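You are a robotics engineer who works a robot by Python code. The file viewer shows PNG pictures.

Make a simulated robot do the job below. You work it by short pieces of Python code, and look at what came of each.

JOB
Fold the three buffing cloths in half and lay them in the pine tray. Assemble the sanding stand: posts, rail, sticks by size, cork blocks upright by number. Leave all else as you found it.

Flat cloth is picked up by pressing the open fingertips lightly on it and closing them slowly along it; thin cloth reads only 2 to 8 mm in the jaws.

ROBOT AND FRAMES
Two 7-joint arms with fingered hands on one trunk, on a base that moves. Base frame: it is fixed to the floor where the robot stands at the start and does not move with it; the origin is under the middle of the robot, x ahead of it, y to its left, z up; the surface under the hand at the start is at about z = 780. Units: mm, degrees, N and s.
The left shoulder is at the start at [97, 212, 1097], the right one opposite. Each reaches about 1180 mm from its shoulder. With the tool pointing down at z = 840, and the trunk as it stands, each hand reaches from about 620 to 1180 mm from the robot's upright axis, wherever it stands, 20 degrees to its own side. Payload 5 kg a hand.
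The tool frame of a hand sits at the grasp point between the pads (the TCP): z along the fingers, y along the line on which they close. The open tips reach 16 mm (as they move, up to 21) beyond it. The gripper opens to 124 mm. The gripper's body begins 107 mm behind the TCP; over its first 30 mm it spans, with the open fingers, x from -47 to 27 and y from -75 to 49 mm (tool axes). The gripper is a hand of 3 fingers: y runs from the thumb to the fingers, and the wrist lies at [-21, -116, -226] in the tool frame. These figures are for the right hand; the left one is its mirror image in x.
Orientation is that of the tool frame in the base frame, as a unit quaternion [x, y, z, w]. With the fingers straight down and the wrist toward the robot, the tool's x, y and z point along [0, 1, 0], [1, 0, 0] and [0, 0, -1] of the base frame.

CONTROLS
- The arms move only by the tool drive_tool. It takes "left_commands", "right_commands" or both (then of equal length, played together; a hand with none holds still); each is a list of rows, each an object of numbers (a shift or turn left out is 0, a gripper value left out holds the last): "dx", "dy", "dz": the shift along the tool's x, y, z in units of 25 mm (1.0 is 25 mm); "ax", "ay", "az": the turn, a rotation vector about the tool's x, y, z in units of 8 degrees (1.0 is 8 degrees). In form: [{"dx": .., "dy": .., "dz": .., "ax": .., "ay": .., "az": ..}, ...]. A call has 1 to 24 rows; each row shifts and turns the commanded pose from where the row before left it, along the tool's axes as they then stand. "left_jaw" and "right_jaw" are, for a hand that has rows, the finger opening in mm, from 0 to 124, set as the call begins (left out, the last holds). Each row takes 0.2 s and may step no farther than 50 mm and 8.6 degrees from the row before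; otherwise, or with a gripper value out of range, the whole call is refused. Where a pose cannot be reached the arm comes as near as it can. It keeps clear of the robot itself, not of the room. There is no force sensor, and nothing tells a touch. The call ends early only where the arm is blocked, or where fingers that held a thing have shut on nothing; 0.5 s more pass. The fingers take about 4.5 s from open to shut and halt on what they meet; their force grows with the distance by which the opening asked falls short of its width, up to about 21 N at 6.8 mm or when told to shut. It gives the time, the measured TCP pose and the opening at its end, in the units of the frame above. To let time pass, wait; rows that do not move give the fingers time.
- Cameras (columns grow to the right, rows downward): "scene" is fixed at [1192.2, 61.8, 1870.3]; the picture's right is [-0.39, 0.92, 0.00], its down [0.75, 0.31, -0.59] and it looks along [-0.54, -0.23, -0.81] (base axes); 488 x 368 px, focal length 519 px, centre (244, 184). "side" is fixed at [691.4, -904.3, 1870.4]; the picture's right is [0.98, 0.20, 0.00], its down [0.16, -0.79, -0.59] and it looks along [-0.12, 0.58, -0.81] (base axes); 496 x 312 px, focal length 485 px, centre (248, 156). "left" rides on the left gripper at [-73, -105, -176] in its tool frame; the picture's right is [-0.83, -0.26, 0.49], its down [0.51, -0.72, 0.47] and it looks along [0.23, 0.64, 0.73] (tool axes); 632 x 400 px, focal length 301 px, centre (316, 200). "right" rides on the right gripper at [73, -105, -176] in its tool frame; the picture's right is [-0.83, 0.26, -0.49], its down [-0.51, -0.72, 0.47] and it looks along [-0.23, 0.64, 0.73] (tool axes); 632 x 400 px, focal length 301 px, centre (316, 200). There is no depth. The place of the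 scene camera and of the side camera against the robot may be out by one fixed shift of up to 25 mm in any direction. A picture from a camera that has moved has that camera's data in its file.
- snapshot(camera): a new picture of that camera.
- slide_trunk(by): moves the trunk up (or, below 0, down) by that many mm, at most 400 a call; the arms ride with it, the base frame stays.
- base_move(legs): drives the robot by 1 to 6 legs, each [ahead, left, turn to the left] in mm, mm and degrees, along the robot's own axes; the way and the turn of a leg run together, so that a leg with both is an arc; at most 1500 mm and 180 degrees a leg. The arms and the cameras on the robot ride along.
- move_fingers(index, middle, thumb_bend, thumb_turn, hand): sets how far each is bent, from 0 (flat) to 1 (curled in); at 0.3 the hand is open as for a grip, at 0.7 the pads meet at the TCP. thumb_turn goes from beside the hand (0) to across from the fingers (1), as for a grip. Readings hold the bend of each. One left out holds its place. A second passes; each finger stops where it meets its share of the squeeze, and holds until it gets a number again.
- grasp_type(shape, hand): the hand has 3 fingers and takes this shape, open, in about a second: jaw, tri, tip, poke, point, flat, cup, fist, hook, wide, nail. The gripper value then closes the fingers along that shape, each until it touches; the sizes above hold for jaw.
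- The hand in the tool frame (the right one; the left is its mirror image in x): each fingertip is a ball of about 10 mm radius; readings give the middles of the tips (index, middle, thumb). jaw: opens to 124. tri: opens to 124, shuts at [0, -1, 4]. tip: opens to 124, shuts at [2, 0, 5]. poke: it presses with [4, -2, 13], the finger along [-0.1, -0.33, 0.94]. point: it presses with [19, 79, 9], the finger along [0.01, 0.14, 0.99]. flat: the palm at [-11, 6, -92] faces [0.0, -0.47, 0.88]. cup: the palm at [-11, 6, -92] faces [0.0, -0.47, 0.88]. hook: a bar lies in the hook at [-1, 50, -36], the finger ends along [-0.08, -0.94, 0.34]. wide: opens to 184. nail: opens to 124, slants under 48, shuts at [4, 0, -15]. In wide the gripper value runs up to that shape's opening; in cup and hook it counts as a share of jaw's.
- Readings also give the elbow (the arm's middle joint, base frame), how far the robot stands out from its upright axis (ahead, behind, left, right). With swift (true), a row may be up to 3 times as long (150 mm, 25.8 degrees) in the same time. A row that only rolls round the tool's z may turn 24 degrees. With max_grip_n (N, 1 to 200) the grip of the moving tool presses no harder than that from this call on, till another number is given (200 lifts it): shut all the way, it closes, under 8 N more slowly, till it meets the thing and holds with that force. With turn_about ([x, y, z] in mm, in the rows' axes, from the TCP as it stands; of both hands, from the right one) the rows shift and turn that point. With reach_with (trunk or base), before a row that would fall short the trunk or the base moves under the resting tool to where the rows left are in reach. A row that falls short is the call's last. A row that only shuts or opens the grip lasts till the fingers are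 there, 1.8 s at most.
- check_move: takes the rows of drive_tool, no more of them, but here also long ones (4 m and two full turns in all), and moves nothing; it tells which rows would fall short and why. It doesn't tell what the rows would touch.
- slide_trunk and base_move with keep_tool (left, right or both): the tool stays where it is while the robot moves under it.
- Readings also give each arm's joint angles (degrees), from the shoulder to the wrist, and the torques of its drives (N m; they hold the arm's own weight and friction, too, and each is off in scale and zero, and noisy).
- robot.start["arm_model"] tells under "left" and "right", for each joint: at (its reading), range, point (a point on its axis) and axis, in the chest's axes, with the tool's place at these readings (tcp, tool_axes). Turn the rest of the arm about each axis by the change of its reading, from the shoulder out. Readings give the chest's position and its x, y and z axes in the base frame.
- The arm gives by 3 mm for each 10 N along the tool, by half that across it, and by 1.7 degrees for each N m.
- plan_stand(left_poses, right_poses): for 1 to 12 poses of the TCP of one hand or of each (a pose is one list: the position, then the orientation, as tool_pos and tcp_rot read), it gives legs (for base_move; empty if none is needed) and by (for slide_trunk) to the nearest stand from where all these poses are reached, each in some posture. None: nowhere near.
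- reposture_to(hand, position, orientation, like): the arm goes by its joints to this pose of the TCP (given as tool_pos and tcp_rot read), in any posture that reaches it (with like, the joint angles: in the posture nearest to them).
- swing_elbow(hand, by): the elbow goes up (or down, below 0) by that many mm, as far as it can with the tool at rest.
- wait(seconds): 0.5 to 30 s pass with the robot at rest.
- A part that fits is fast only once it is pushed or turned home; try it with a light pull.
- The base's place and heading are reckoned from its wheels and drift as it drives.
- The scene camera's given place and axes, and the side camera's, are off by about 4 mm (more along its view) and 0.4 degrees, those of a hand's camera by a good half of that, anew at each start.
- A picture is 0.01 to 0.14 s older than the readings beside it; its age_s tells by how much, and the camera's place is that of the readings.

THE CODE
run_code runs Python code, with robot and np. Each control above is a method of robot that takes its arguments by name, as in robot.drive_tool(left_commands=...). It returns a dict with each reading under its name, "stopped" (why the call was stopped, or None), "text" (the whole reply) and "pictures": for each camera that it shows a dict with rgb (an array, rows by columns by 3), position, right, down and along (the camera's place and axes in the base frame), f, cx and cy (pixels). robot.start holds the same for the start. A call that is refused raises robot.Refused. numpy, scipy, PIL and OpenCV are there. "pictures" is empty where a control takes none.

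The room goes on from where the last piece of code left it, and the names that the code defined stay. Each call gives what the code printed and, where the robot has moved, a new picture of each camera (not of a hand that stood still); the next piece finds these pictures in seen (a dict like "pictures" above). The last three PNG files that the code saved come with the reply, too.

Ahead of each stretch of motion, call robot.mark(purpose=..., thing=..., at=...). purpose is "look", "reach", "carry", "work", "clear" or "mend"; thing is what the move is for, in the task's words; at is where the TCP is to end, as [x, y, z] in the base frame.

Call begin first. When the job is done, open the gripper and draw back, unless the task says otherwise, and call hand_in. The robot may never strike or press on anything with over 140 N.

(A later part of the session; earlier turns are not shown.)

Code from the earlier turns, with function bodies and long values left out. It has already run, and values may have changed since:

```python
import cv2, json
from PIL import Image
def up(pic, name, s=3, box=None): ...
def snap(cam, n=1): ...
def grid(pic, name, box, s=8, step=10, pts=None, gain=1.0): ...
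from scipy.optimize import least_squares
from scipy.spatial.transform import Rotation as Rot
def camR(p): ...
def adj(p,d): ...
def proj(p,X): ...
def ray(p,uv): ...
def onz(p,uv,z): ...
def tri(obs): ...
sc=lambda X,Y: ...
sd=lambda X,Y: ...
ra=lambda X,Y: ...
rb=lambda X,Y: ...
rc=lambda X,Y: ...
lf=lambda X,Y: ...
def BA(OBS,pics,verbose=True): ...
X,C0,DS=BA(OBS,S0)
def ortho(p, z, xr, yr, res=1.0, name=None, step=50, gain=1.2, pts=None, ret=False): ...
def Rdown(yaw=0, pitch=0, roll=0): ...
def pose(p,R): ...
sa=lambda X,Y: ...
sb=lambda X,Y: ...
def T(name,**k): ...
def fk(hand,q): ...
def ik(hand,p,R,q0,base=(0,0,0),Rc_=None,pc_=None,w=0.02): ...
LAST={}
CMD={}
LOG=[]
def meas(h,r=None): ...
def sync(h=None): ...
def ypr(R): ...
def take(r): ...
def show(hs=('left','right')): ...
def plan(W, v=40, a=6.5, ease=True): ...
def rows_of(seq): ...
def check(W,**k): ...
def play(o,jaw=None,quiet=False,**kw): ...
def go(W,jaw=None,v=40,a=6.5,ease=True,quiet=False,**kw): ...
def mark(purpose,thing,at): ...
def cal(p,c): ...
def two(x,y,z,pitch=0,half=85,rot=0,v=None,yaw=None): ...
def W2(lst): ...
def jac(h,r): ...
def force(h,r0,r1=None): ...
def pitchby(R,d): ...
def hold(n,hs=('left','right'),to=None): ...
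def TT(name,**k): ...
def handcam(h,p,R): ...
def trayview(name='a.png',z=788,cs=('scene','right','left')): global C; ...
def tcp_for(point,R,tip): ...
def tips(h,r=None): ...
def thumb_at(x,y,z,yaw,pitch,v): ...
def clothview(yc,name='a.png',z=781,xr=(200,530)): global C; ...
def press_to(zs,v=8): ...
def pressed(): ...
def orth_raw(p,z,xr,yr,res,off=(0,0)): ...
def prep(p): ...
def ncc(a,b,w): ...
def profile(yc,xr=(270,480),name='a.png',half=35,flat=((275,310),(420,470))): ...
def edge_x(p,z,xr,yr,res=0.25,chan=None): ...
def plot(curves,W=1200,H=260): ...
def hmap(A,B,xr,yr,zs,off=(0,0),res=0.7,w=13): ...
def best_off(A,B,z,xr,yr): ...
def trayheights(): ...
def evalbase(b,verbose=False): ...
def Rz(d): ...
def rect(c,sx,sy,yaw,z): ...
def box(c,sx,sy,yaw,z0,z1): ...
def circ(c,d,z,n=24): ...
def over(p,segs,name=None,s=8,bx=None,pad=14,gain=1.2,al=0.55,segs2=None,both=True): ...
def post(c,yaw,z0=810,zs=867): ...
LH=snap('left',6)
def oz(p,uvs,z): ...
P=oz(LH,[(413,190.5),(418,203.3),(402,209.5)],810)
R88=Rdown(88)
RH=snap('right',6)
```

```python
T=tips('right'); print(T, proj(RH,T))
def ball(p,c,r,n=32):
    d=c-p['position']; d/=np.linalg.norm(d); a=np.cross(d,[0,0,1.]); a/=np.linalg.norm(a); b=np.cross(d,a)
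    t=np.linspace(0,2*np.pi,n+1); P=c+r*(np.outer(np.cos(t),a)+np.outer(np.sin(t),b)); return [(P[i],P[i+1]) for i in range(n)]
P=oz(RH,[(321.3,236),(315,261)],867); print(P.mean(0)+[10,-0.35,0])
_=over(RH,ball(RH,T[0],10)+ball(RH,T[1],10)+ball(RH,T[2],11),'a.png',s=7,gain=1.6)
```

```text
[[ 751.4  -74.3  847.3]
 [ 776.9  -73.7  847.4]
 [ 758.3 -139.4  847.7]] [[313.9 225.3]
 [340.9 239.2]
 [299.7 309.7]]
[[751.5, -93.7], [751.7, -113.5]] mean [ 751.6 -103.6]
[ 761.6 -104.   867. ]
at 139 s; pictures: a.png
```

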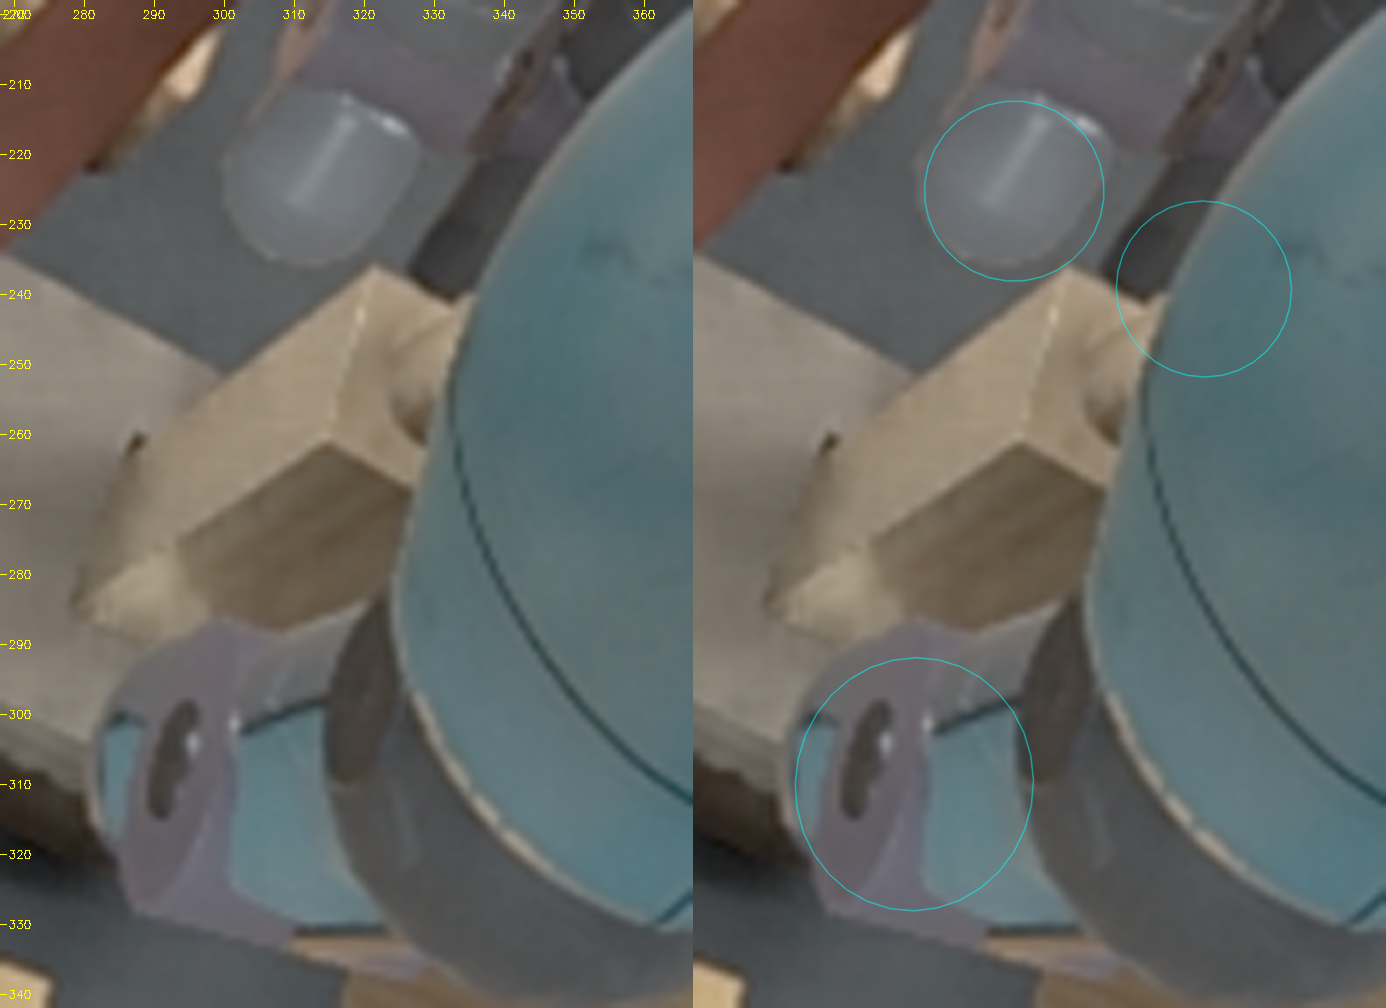

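```python
mark('reach','far post',(759.5,-104.7,853))
r0=dict(LAST['r'])
r=play(hold(1,('right',)),jaw=0,max_grip_n=200)
print(force('right',r0))
RH=snap('right',6); RH3=RH
_=over(RH,post((761.6,-104),-2),'a.png',s=7,gain=1.5,pad=25)
```

```text
t 140.7 stopped None base [-176.0, -229.0, 0.2] chest [-93.7, -228.5, 1107.1]
  right [ 759.6 -105.9  852.8] ypr [87.8 -0.   0. ] err [ 0.5 -1.2 -0.2] w 12.2 tips [[8.0, 16.0, 6.2], [-15.5, 16.6, 5.1], [-0.1, -20.0, 4.0]] 
     q [114.8, 4.0, -62.7, 43.4, 92.7, -77.2, -54.3] tq [49.51, -1.0, 15.86, 7.7, 0.76, 0.72, 0.14] el [396.1, -442.8, 1020.9] bend [0.66, 0.66, 0.65, 1.0]
[-0.4 -0.2  0.6]
at 141 s; pictures: scene, right, side, a.png
```

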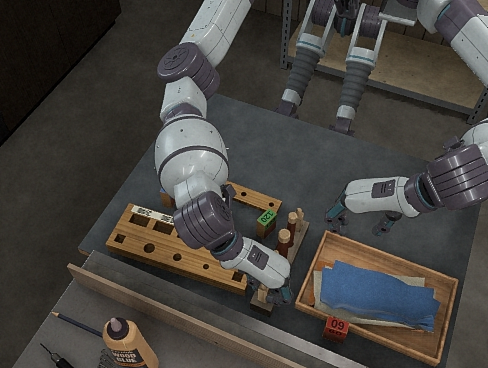

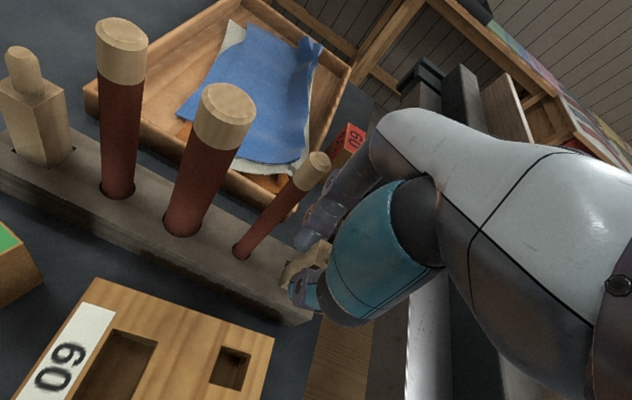

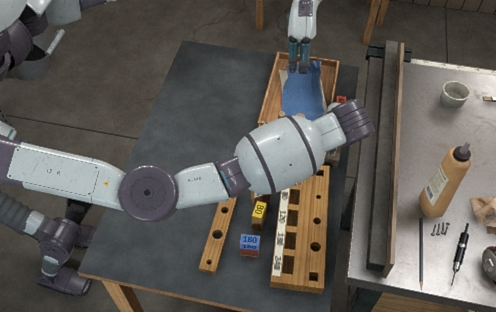

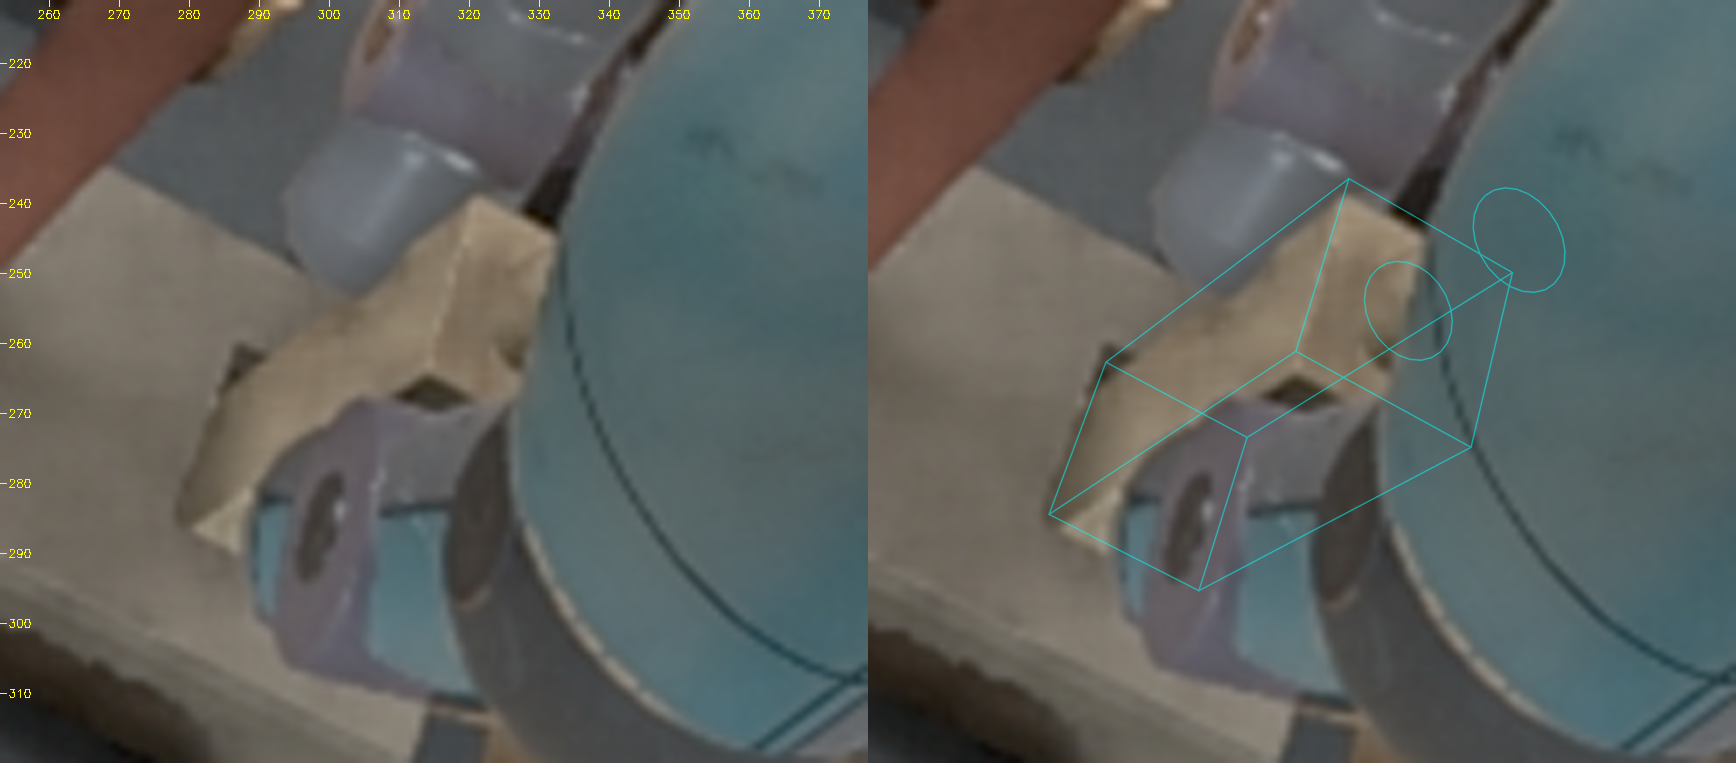

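```python
G1=dict(LAST['r'])
mark('carry','far post',(756.4,-467.3,915))
p0=CMD['right'][0]
r=go({'right':[(p0+[0,0,28],R88,12),(p0+[0,-3,55],R88,25),((758,-200,920),Rdown(70),40),((757,-400,922),Rdown(18),42),((756.4,-467.3,915),Rdown(3.2),35)]},a=7.5)
RH=snap('right',6); RH4=RH
S=cal(snap('scene',8),'scene'); D=cal(snap('side',8),'side')
p,R=meas('right'); c=p+R@[-3.7,0,0]
_=over(RH,post(c,3.2,p[2]-65,p[2]+14),'a.png',s=7,gain=1.5,pad=25,segs2=rect((756.4,-471),20.6,20.6,3.2,810.5))
_=over(D,post(c+[7,8,0],3.2,p[2]-65,p[2]+14),'b.png',s=10,gain=1.3,pad=15,segs2=rect((763.4,-463.3),20.6,20.6,3.2,810.5))
_=over(S,post(c+[7,8,0],3.2,p[2]-65,p[2]+14),'c.png',s=10,gain=1.3,pad=15,segs2=rect((763.4,-463.3),20.6,20.6,3.2,810.5))
```

```text
t 145.1 stopped None base [-176.0, -229.0, 0.2] chest [-93.5, -228.4, 1106.9]
  right [ 757.5 -468.2  913.7] ypr [3.2 0.  0.2] err [ 1.1 -0.9 -1.3] w 5.2 tips [[8.5, -1.0, 0.3], [-16.8, 19.6, 7.5], [1.7, -11.4, 2.0]] 
     q [114.1, 43.0, -66.6, 85.6, 58.4, -74.3, 36.7] tq [41.83, 2.62, 23.81, 4.78, -0.77, 1.09, 0.19] el [290.1, -742.9, 1034.0] bend [0.73, 0.63, 0.68, 1.0]
at 145 s; pictures: scene, right, side, b.png, c.png
```

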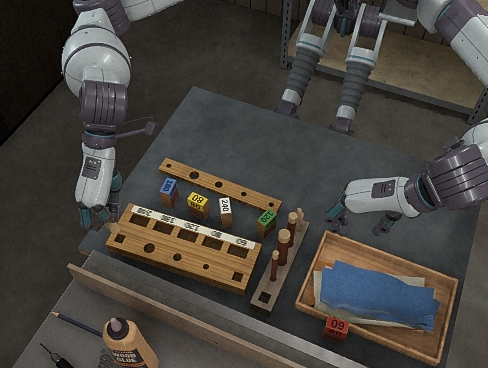

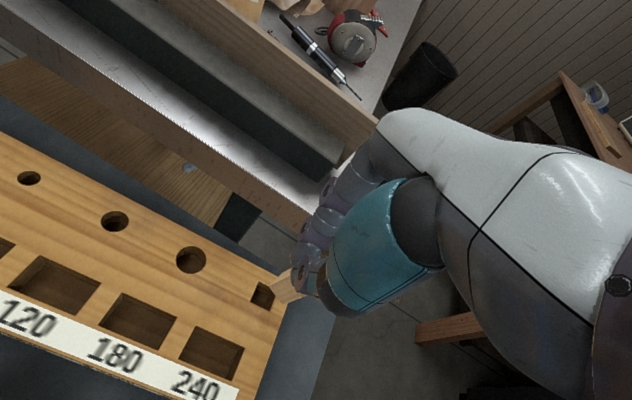

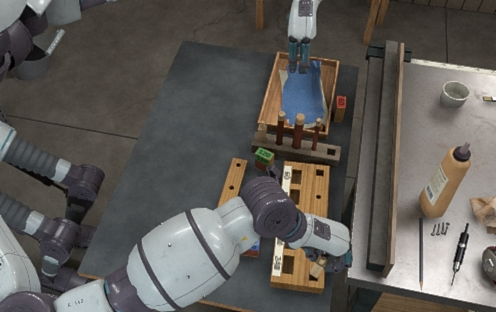

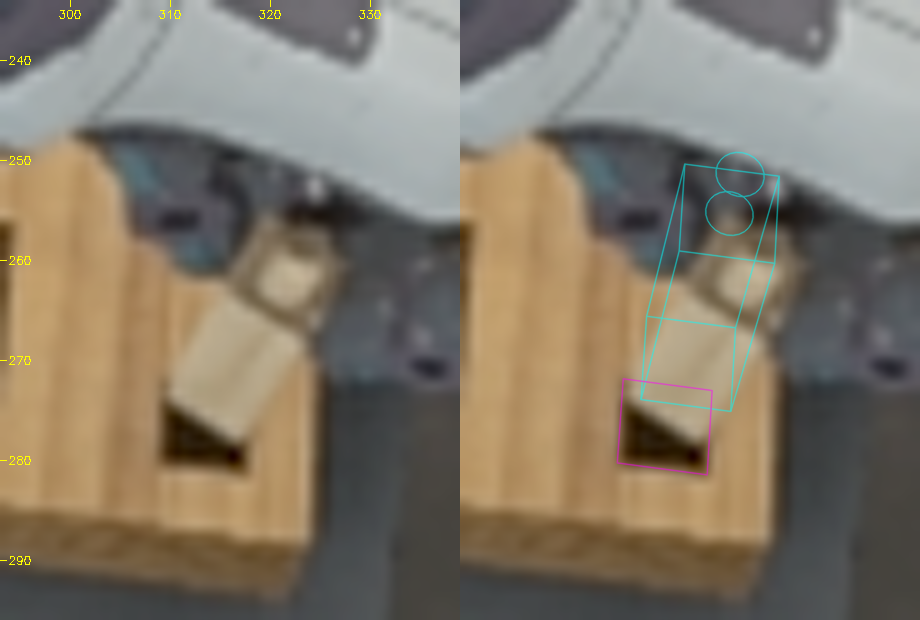

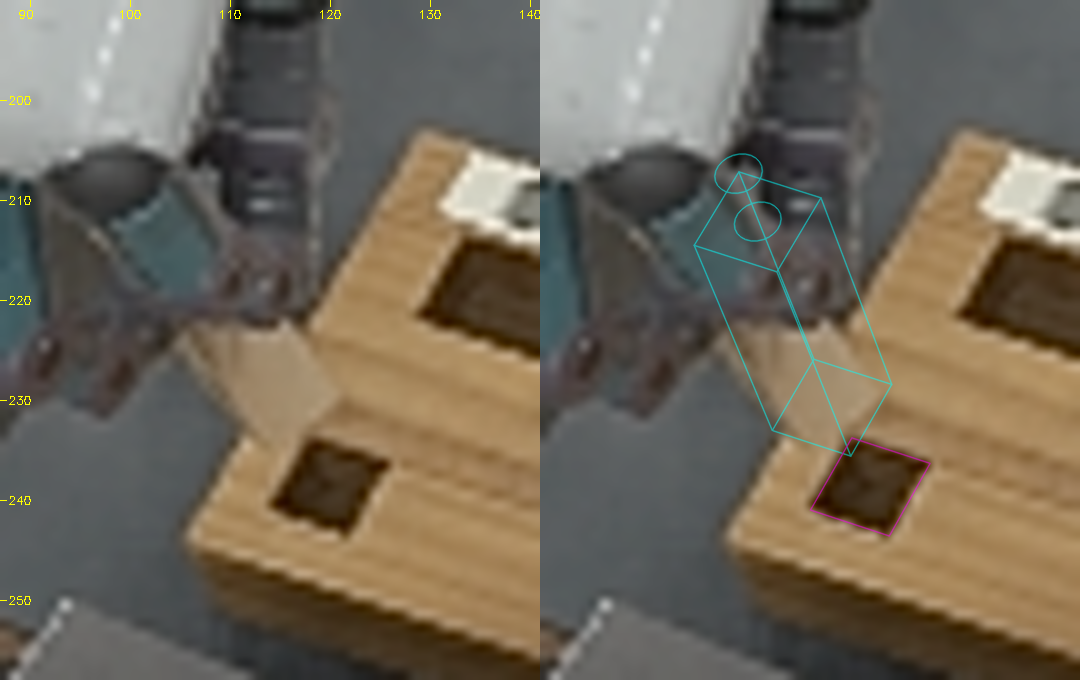

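```python
T=tips('right'); print(T)
grid(RH,'a.png',(240,225,345,325),s=10,gain=1.6)
grid(D,'b.png',(298,238,345,290),s=18,gain=1.5,step=5)
grid(S,'c.png',(85,195,135,248),s=18,gain=1.5,step=5)
for l in LOG[-4:]: print(l['clock'],l.get('right_fingertips'),l.get('right_width'))
```

```text
[[ 756.  -459.8  913.4]
 [ 778.  -483.8  906.2]
 [ 746.  -467.1  911.7]]
136.8 [[9.4, 31.4, 5.1], [-16.1, 32.9, 5.0], [0.0, -33.4, 4.7]] 42.0
138.6 [[9.4, 31.4, 5.1], [-16.1, 32.9, 5.0], [0.0, -33.4, 4.7]] 42.0
140.7 [[8.0, 16.0, 6.2], [-15.5, 16.6, 5.1], [-0.1, -20.0, 4.0]] 12.2
145.1 [[8.5, -1.0, 0.3], [-16.8, 19.6, 7.5], [1.7, -11.4, 2.0]] 5.2
at 145 s; pictures: a.png, b.png, c.png
```

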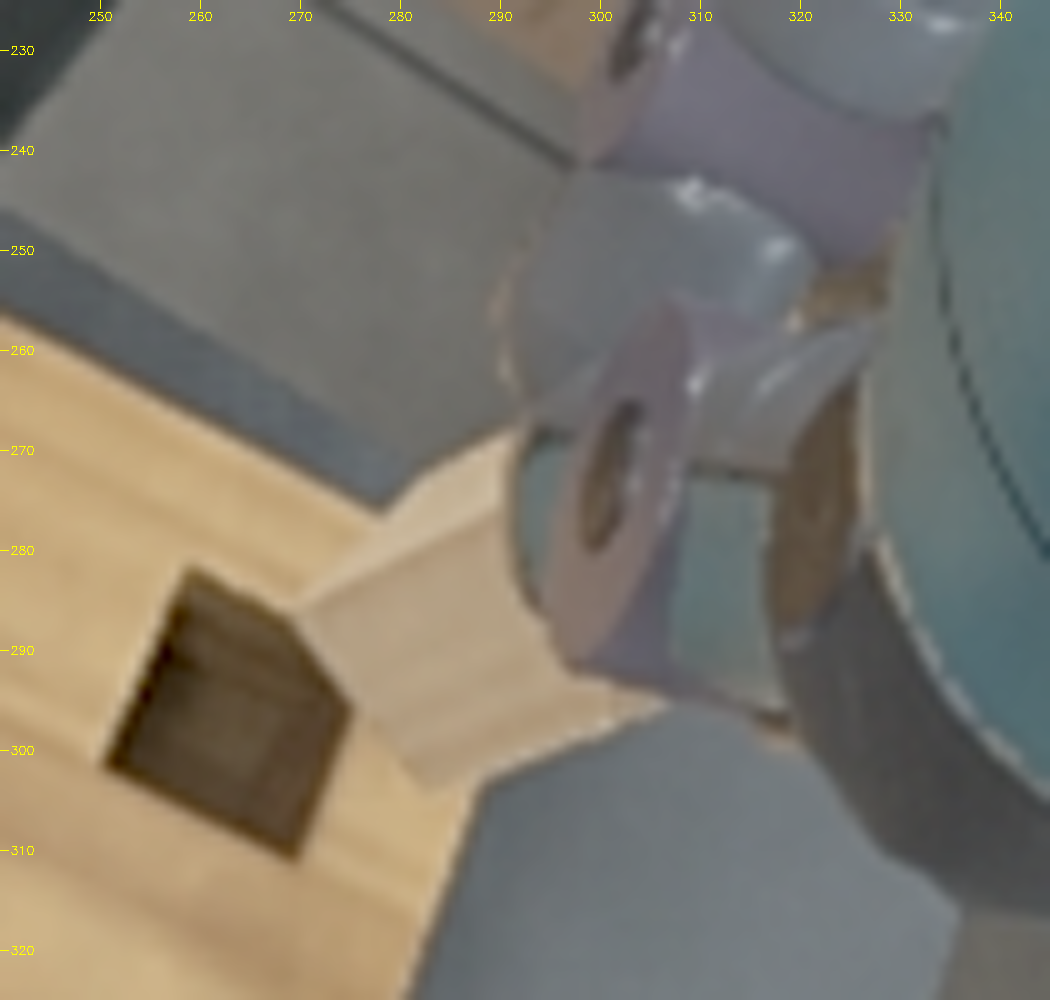

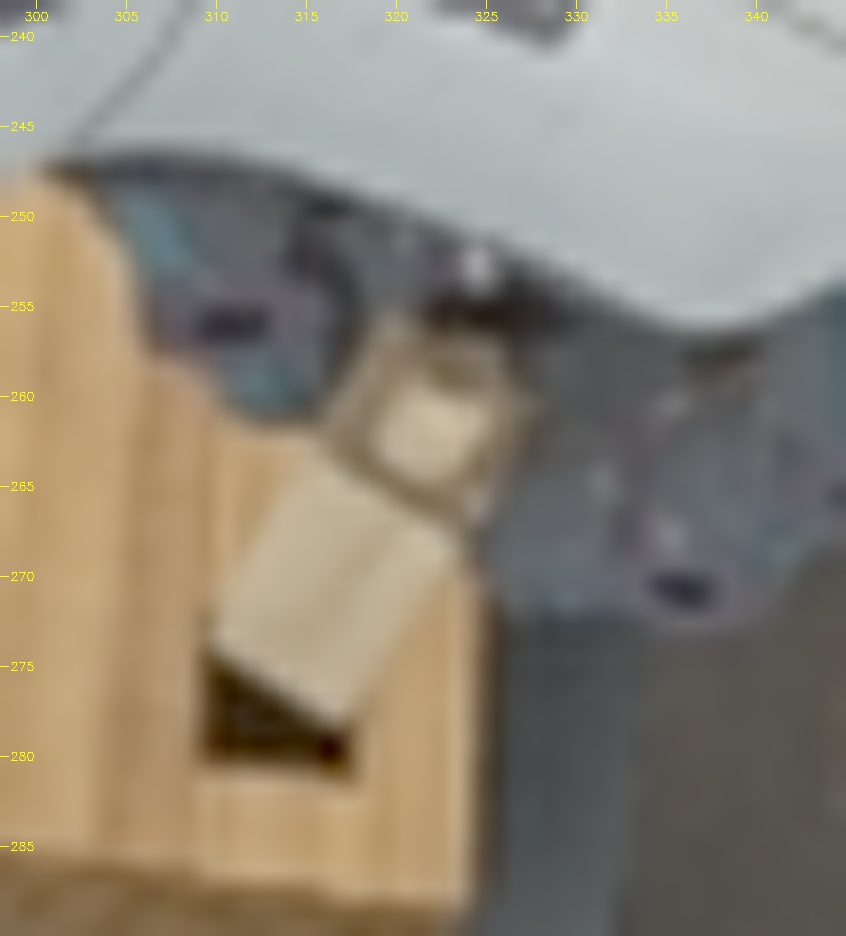

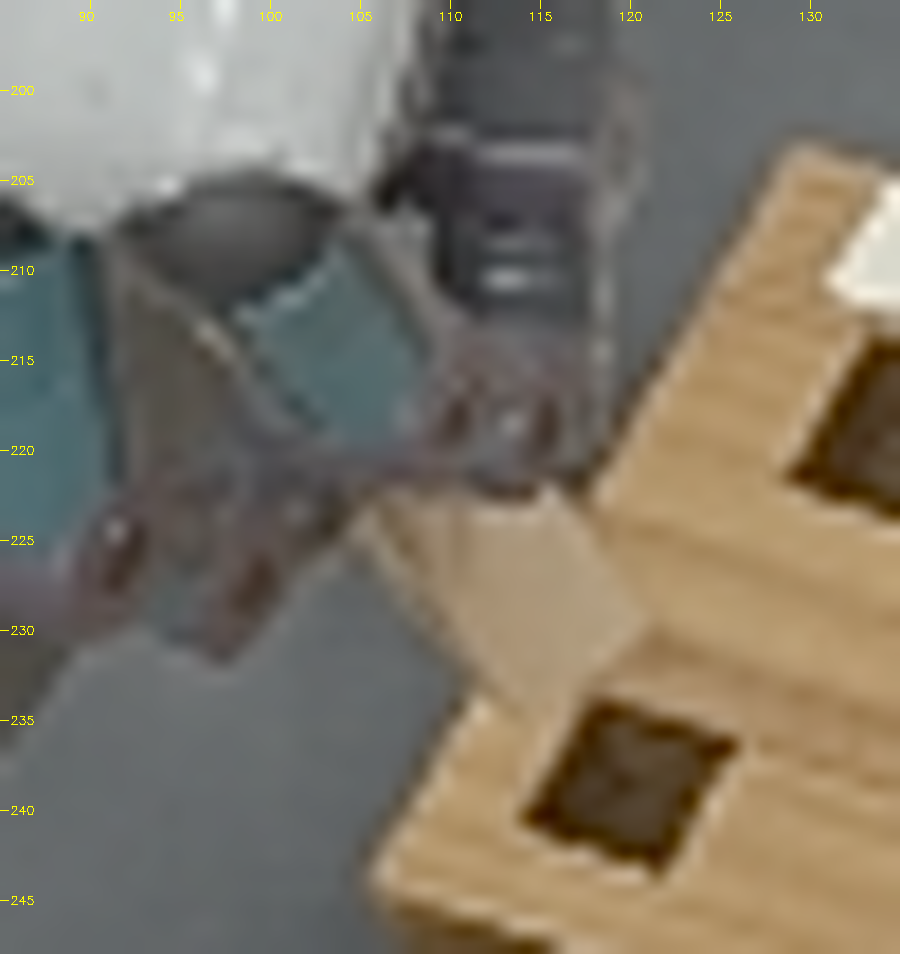

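```python
P=oz(RH,[(258.8,281.5),(250.5,302),(269.8,311.3)],810.5); hR=(P[0]+P[2])/2; print(hR, np.degrees(np.arctan2(*(P[0]-P[1])[[1,0]])), np.degrees(np.arctan2(*(P[1]-P[2])[[1,0]]))-90)
Pd=oz(D,[(309.2,280.7),(317.8,281.7)],810.5); Ps=oz(S,[(118,233.8),(126,236.3),(121.8,243.7),(114,240.5)],810.5)
hD=Pd.mean(0)+Rz(3.3)@[0,10.5,0]; hS=Ps.mean(0); print(hD,hS)
def shifted(p,d):
    q=dict(p); q['position']=np.array(p['position'])+np.array(d); return q
Dt=shifted(D,hR-hD); St=shifted(S,hR-hS)
def fitpose(obs,x0,L=None,verbose=True):
    # obs: (pic, local point (x,y,level 0=bottom/1=shoulder), uv, weight); x: bottom centre, rotvec(deg), L
    def pts(x,loc): return x[:3]+Rot.from_rotvec(np.radians(x[3:6])).as_matrix()@np.array([loc[0],loc[1],loc[2]*(x[6] if L is None else L)])
    f=lambda x: np.concatenate([(proj(p,pts(x,loc))-np.array(uv))*w for p,loc,uv,w in obs]+[[(x[6]-77)*0.02]])
    r=least_squares(f,np.array(x0,float)); 
    if verbose: print(r.x, 'res',r.fun.round(1))
    return r.x
obs=[(Dt,(-10,-10,1),(315.7,262.7),1),(Dt,(10,-10,1),(323.8,267.3),1),(Dt,(10,10,1),(327.5,260),.5),(Dt,(-10,10,1),(319.3,255.5),.5),(Dt,(-10,-10,0),(309.7,273.8),1),(Dt,(10,-10,0),(317.2,278.2),1),
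     (St,(-10,10,0),(121.2,229.5),1),(St,(10,10,0),(115,235.5),.5),(RH,(-10,10,0),(269,286.5),1),(RH,(-10,-10,0),(283,304),1)]
x=fitpose(obs,[757,-472,850,0,0,-25,77])
def postsegs(x,L=None):
    L=x[6] if L is None else L
    Rp=Rot.from_rotvec(np.radians(x[3:6])).as_matrix()
    return [(x[:3]+Rp@a,x[:3]+Rp@b) for a,b in post((0,0),0,0,L)]
Rp=Rot.from_rotvec(np.radians(x[3:6])).as_matrix(); print('axis',Rp[:,2]*100,'x dir',Rp[:,0]*100); print('tips in post frame',(T-x[:3])@Rp)
sg=postsegs(x)
_=over(RH,sg,'a.png',s=7,gain=1.5,pad=12)
_=over(Dt,sg,'b.png',s=14,gain=1.3,pad=8)
_=over(St,sg,'c.png',s=14,gain=1.3,pad=8)
```

```text
[[769.0, -456.4], [748.0, -458.0], [749.2, -478.6]] mean [ 755.4 -464.3]
[ 759.1 -467.5  810.5] 4.294378139210006 3.3119506708047766
[[754.9, -474.9], [774.5, -473.4]] mean [ 764.7 -474.2]
[[753.9, -474.5], [752.5, -453.6], [773.5, -452.6], [773.2, -473.8]] mean [ 763.3 -463.6]
[ 764.1 -463.7  810.5] [ 763.3 -463.6  810.5]
[ 759.6 -471.1  846.7    6.1    4.6  -19.1   83.3] res [-0.4  0.   0.1  0.3  0.3 -0.2  0.1 -0.4 -0.1 -0.2  0.3 -0.   0.2  0.2 -0.1  0.2 -0.3 -0.2  0.4  0.4  0.1]
axis [  6.1 -11.7  99.1] x dir [ 94.2 -32.2  -9.6]
tips in post frame [[-13.5  15.5  64.6]
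 [ 15.7  -0.5  61.6]
 [-20.3   5.1  63.2]]
at 145 s; pictures: a.png, b.png, c.png
```

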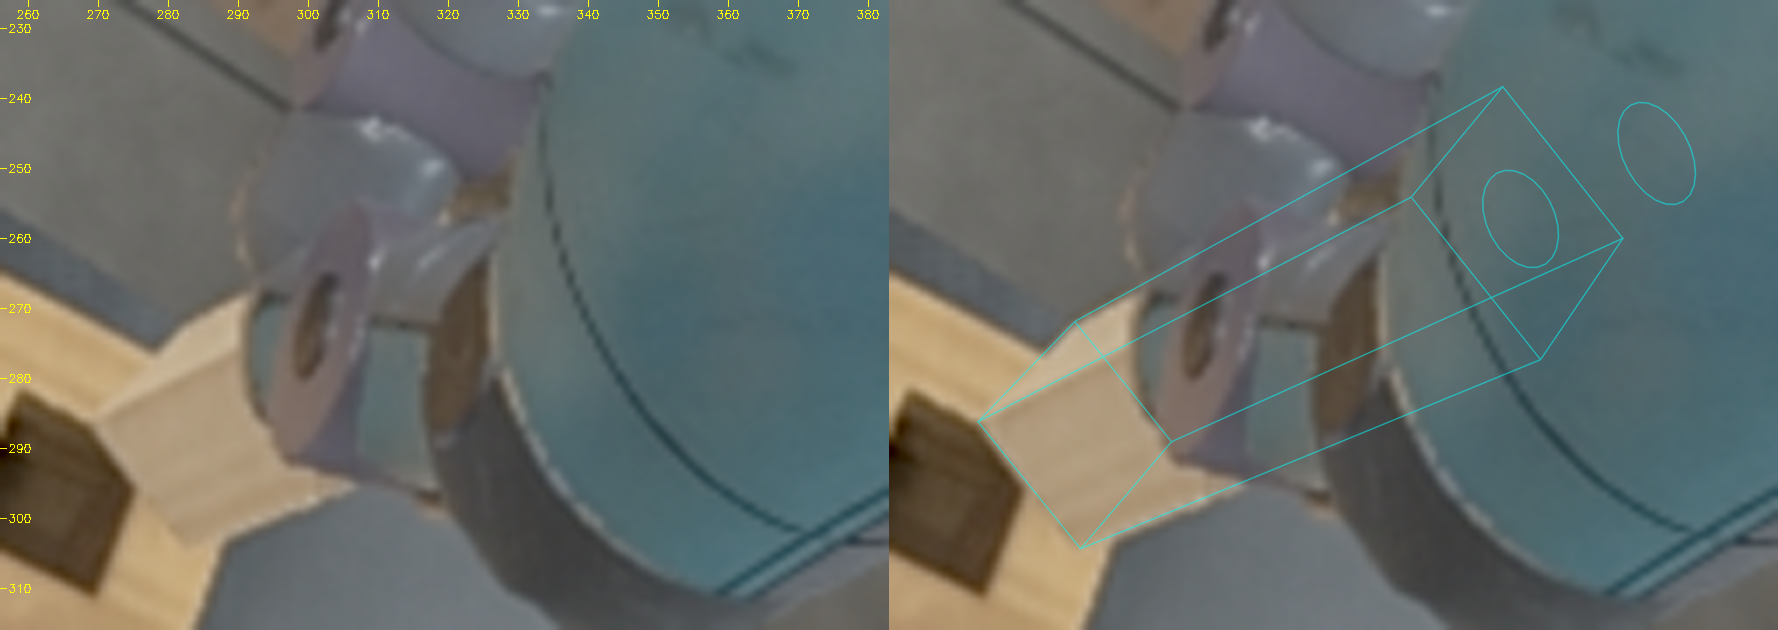

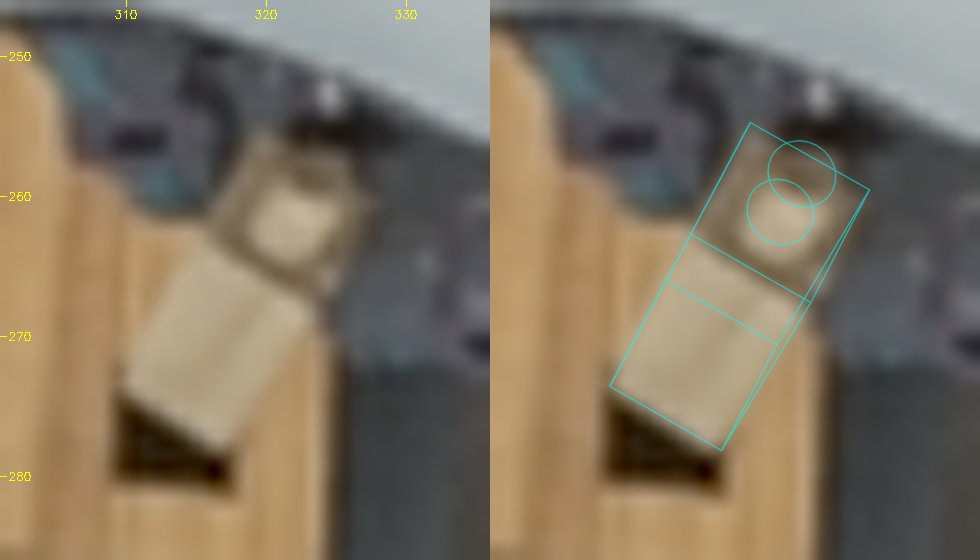

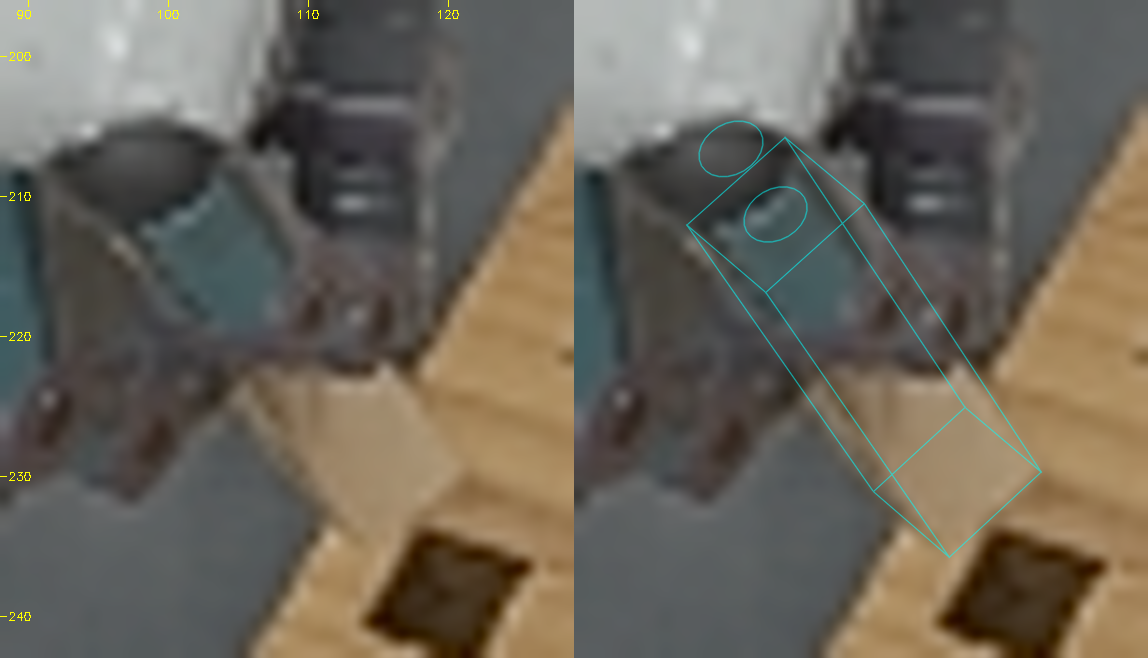

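```python
def aim(h,xb,Rp,tb,Rt):
    # part frame (xb,Rp) seen with the hand at its measured pose -> hand pose that puts it at (tb,Rt)
    p,R=meas(h); dR=Rt@Rp.T
    return np.array(tb,float)+dR@(p-xb), dR@R
pt,Rt=aim('right',x[:3],Rp,[hR[0],hR[1],819],Rz(3.5)); print(pt,ypr(Rt))
mark('carry','far post',pt)
r=go({'right':[(pt,Rt,15)]},a=6)
RH=snap('right',6); S=cal(snap('scene',10),'scene'); D=cal(snap('side',10),'side')
x=np.r_[hR[0],hR[1],819,0,0,3.5,82]; sg=postsegs(x); hs=rect(hR,21,21,3.5,810.5)
Dt=shifted(D,hR-hD); St=shifted(S,hR-hS)
_=over(RH,sg,'a.png',s=7,gain=1.5,pad=12,segs2=hs)
_=over(Dt,sg,'b.png',s=14,gain=1.3,pad=8,segs2=hs)
_=over(St,sg,'c.png',s=14,gain=1.3,pad=8,segs2=hs)
```

```text
[ 749.2 -460.1  885. ] [26.1  3.1 -6.8]
t 146.8 stopped None base [-176.0, -229.0, 0.2] chest [-93.6, -228.5, 1107.3]
  right [ 749.8 -461.2  883.6] ypr [26.1  3.  -6.6] err [ 0.6 -1.1 -1.4] w 5.2 tips [[8.0, -1.7, 0.6], [-16.2, 19.2, 7.0], [2.8, -11.4, 2.7]] 
     q [111.4, 45.4, -67.4, 87.5, 64.3, -64.0, 12.8] tq [40.43, 3.28, 24.44, 5.23, -0.49, 1.21, 0.17] el [273.9, -758.1, 1021.1] bend [0.73, 0.63, 0.68, 1.0]
at 147 s; pictures: scene, right, side, a.png, b.png, c.png
```

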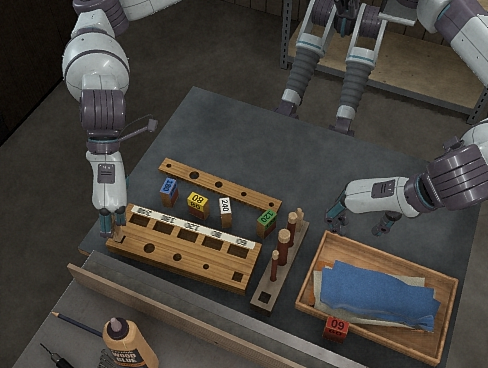

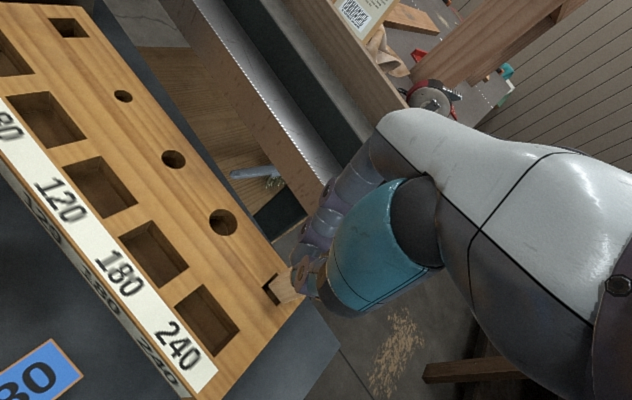

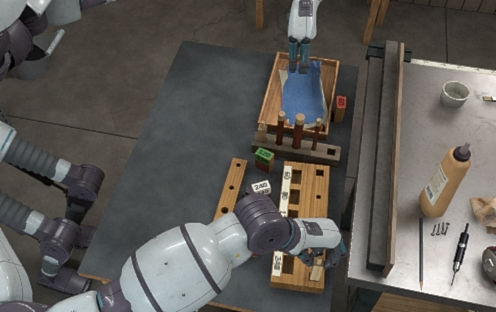

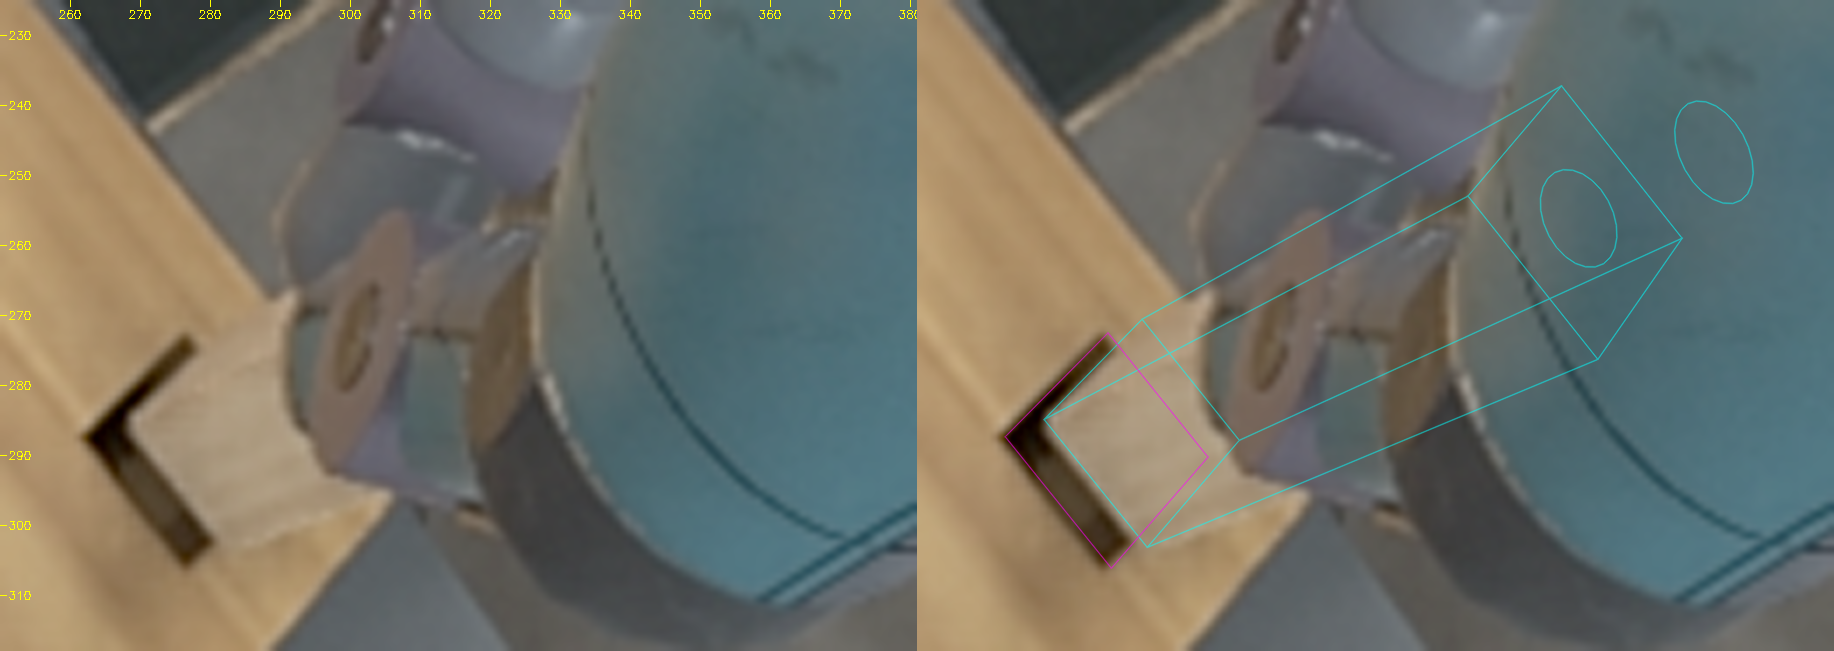

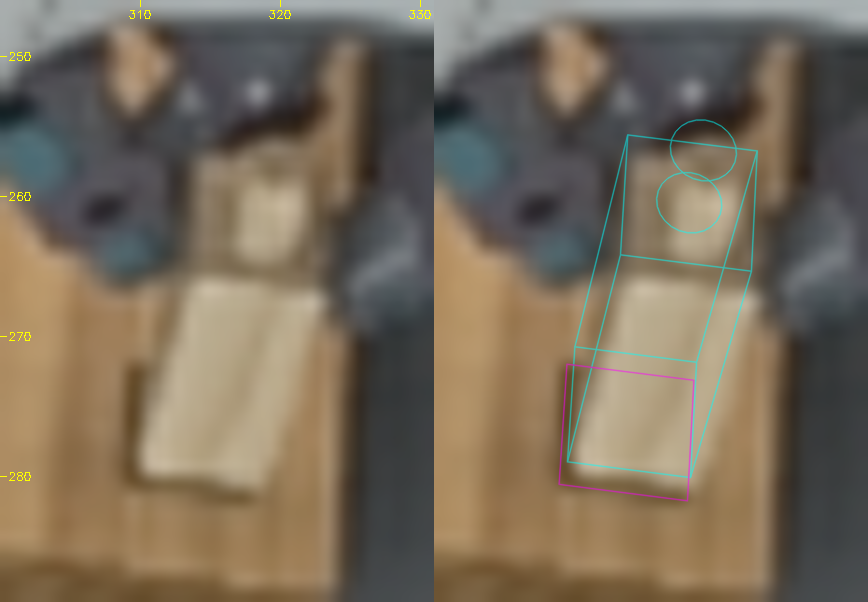

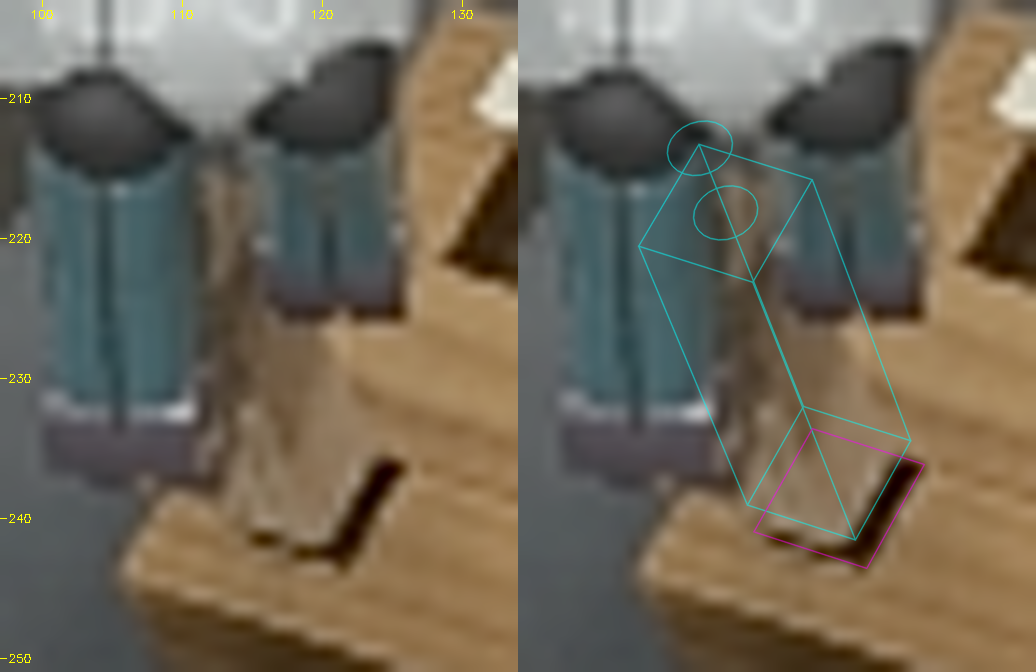

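```python
from scipy.ndimage import map_coordinates
def edgepts(p,A,B,t0=0.15,t1=0.85,n=5,rng=2.0,sign=0,gam=1.0,tl=1.0):
    a,b=proj(p,np.array([A,B])); d=(b-a)/np.linalg.norm(b-a); nn=np.array([-d[1],d[0]]); out=[]
    im=(p['rgb']/255.)**gam; s=np.arange(-rng-1,rng+1.01,0.1)
    for t in np.linspace(t0,t1,n):
        c=proj(p,A+(B-A)*t); pr=0
        for k in np.linspace(-tl,tl,5):
            q=c+np.outer(s,nn)+k*d-0.5
            pr=pr+np.stack([map_coordinates(im[...,ch],[q[:,1],q[:,0]],order=1,mode='nearest') for ch in range(3)],1)/5
        g=pr[14:]-pr[:-14]; ss=s[7:-7]; m=np.linalg.norm(g,axis=1)
        if sign: m=m*(np.sign(g.sum(1))==sign)
        i=np.argmax(m); w=np.clip(m-0.6*m[i],0,None)*(abs(ss-ss[i])<1.3)
        if w.sum()>0 and 0<i<len(m)-1: out.append((c+nn*(w@ss)/w.sum(),m[i]))
    return out
def fitedges(model,x0,edges,prior=None,it=2,extra=None,verbose=True):
    # model(x)-> dict name:(A,B); edges: (pic,name,kw,weight)
    x=np.array(x0,float)
    for k in range(it):
        M=model(x); E=[(p,nm,edgepts(p,*M[nm],**kw),w) for p,nm,kw,w in edges]
        def f(x):
            M=model(x); r=[]
            for p,nm,pts,w in E:
                a,b=proj(p,np.array(M[nm])); d=(b-a)/np.linalg.norm(b-a); nn=np.array([-d[1],d[0]])
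                r+=[w*(q-a)@nn for q,_ in pts]
            if prior is not None: r+=list((x-np.array(x0))/np.array(prior)*0.3)
            if extra is not None: r+=list(extra(x))
            return np.array(r)
        res=least_squares(f,x,loss='soft_l1',f_scale=0.4); x=res.x
    if verbose:
        M=model(x); o=[]
        for p,nm,pts,w in E:
            a,b=proj(p,np.array(M[nm])); d=(b-a)/np.linalg.norm(b-a); nn=np.array([-d[1],d[0]])
            e=[(q-a)@nn for q,_ in pts]; o.append('%s:%d %.2f/%.2f'%(nm,len(e),np.mean(e) if e else 9,np.std(e) if e else 9))
        print(np.round(x,2).tolist(),'|',' '.join(o))
    return x
def rectmodel(z,sx=None,sy=None):
    def m(x):
        s=rect(x[:2],x[3] if sx is None else sx,x[4] if sy is None else sy,x[2],z); return dict(zip(['-y','+x','+y','-x'],s))
    return m
def boxmodel(sx,sy,L):
    def m(x):
        Rp=Rot.from_rotvec(np.radians(x[3:6])).as_matrix(); s=[(x[:3]+Rp@a,x[:3]+Rp@b) for a,b in box((0,0),sx,sy,0,0,L if L else x[6])]
        return dict(zip(['b-y','b+x','b+y','b-x','t-y','t+x','t+y','t-x','v--','v+-','v++','v-+'],s))
    return m
k={}
x4=fitedges(rectmodel(810.5),[hR[0],hR[1],3.5,21,21],[(RH4,'-x',k,1),(RH4,'+y',k,1),(RH4,'-y',dict(t0=.1,t1=.55),1),(RH4,'+x',dict(t0=.55,t1=.9),1)])
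xS=fitedges(rectmodel(810.5),[763.4,-463.3,3.5,21,21],[(C0['scene'],e,k,1) for e in('-x','+x','-y','+y')])
xD=fitedges(rectmodel(810.5),[763.4,-463.3,3.5,21,21],[(C0['side'],e,k,1) for e in('-x','+x','-y','+y')])
xh=fitedges(rectmodel(810.5,x4[3],x4[4]),[hR[0],hR[1],3.5],[(RH,'-x',dict(rng=1.5),1),(RH,'+y',dict(rng=1.5),1),(RH,'-y',dict(t0=.08,t1=.2,n=2,tl=.5),1)])
hR2=np.r_[xh[:2],810.5]
Dt=shifted(D,hR2-np.r_[xD[:2],810.5]); St=shifted(S,hR2-np.r_[xS[:2],810.5])
k1=dict(rng=1.3)
x=fitedges(boxmodel(20,20,None),[759.8,-468.6,817.6,0,0,3.5,82],[(RH,'b-x',dict(rng=1.5,t0=.1,t1=.75),1),(RH,'b+y',dict(rng=1.5,t0=.4,t1=.9),1),(RH,'v--',dict(t0=.1,t1=.3),1),(RH,'v-+',dict(t0=.1,t1=.3),.5),
   (Dt,'b-y',dict(rng=1.0),1),(Dt,'t-y',k1,1),(Dt,'v--',dict(rng=1.3,t0=.1,t1=.9),1),(Dt,'v+-',dict(rng=1.3,t0=.1,t1=.9),1),(St,'b+y',k1,1),(St,'b+x',dict(rng=1.0,t0=.3),1)],prior=[3,3,3,3,3,3,3])
print('offset',x[:3]-hR2)
sg=postsegs(x); hs=rect(hR2,x4[3],x4[4],xh[2],810.5)
_=over(RH,sg,'a.png',s=12,gain=1.2,segs2=hs,bx=(255,258,315,312))
_=over(Dt,sg,'b.png',s=14,gain=1.3,pad=8,segs2=hs)
_=over(St,sg,'c.png',s=14,gain=1.3,pad=8,segs2=hs)
```

```text
[758.96, -467.5, 2.97, 21.31, 21.33] | -x:5 -0.00/0.03 +y:5 0.00/0.07 -y:5 -0.00/0.03 +x:5 0.00/0.08
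[763.17, -463.78, 3.77, 21.37, 21.36] | -x:5 0.00/0.03 +x:5 -0.00/0.06 -y:5 0.00/0.03 +y:5 -0.00/0.08
[763.38, -463.16, 4.57, 20.01, 20.62] | -x:5 0.00/0.06 +x:5 0.00/0.12 -y:5 0.00/0.09 +y:5 -0.00/0.05
[758.07, -467.13, 2.94] | -x:5 -0.00/0.15 +y:5 -0.00/0.06 -y:2 -0.01/0.06
[759.38, -468.16, 817.01, 1.83, 0.88, 3.04, 83.89] | b-x:5 0.01/0.12 b+y:5 0.18/0.13 v--:5 0.13/0.57 v-+:3 -0.58/0.74 b-y:5 -0.05/0.08 t-y:5 -0.02/0.05 v--:5 -0.08/0.14 v+-:5 0.21/0.14 b+y:5 -0.20/0.02 b+x:5 0.05/0.07
offset [ 1.3 -1.   6.5]
at 147 s; pictures: a.png, b.png, c.png
```

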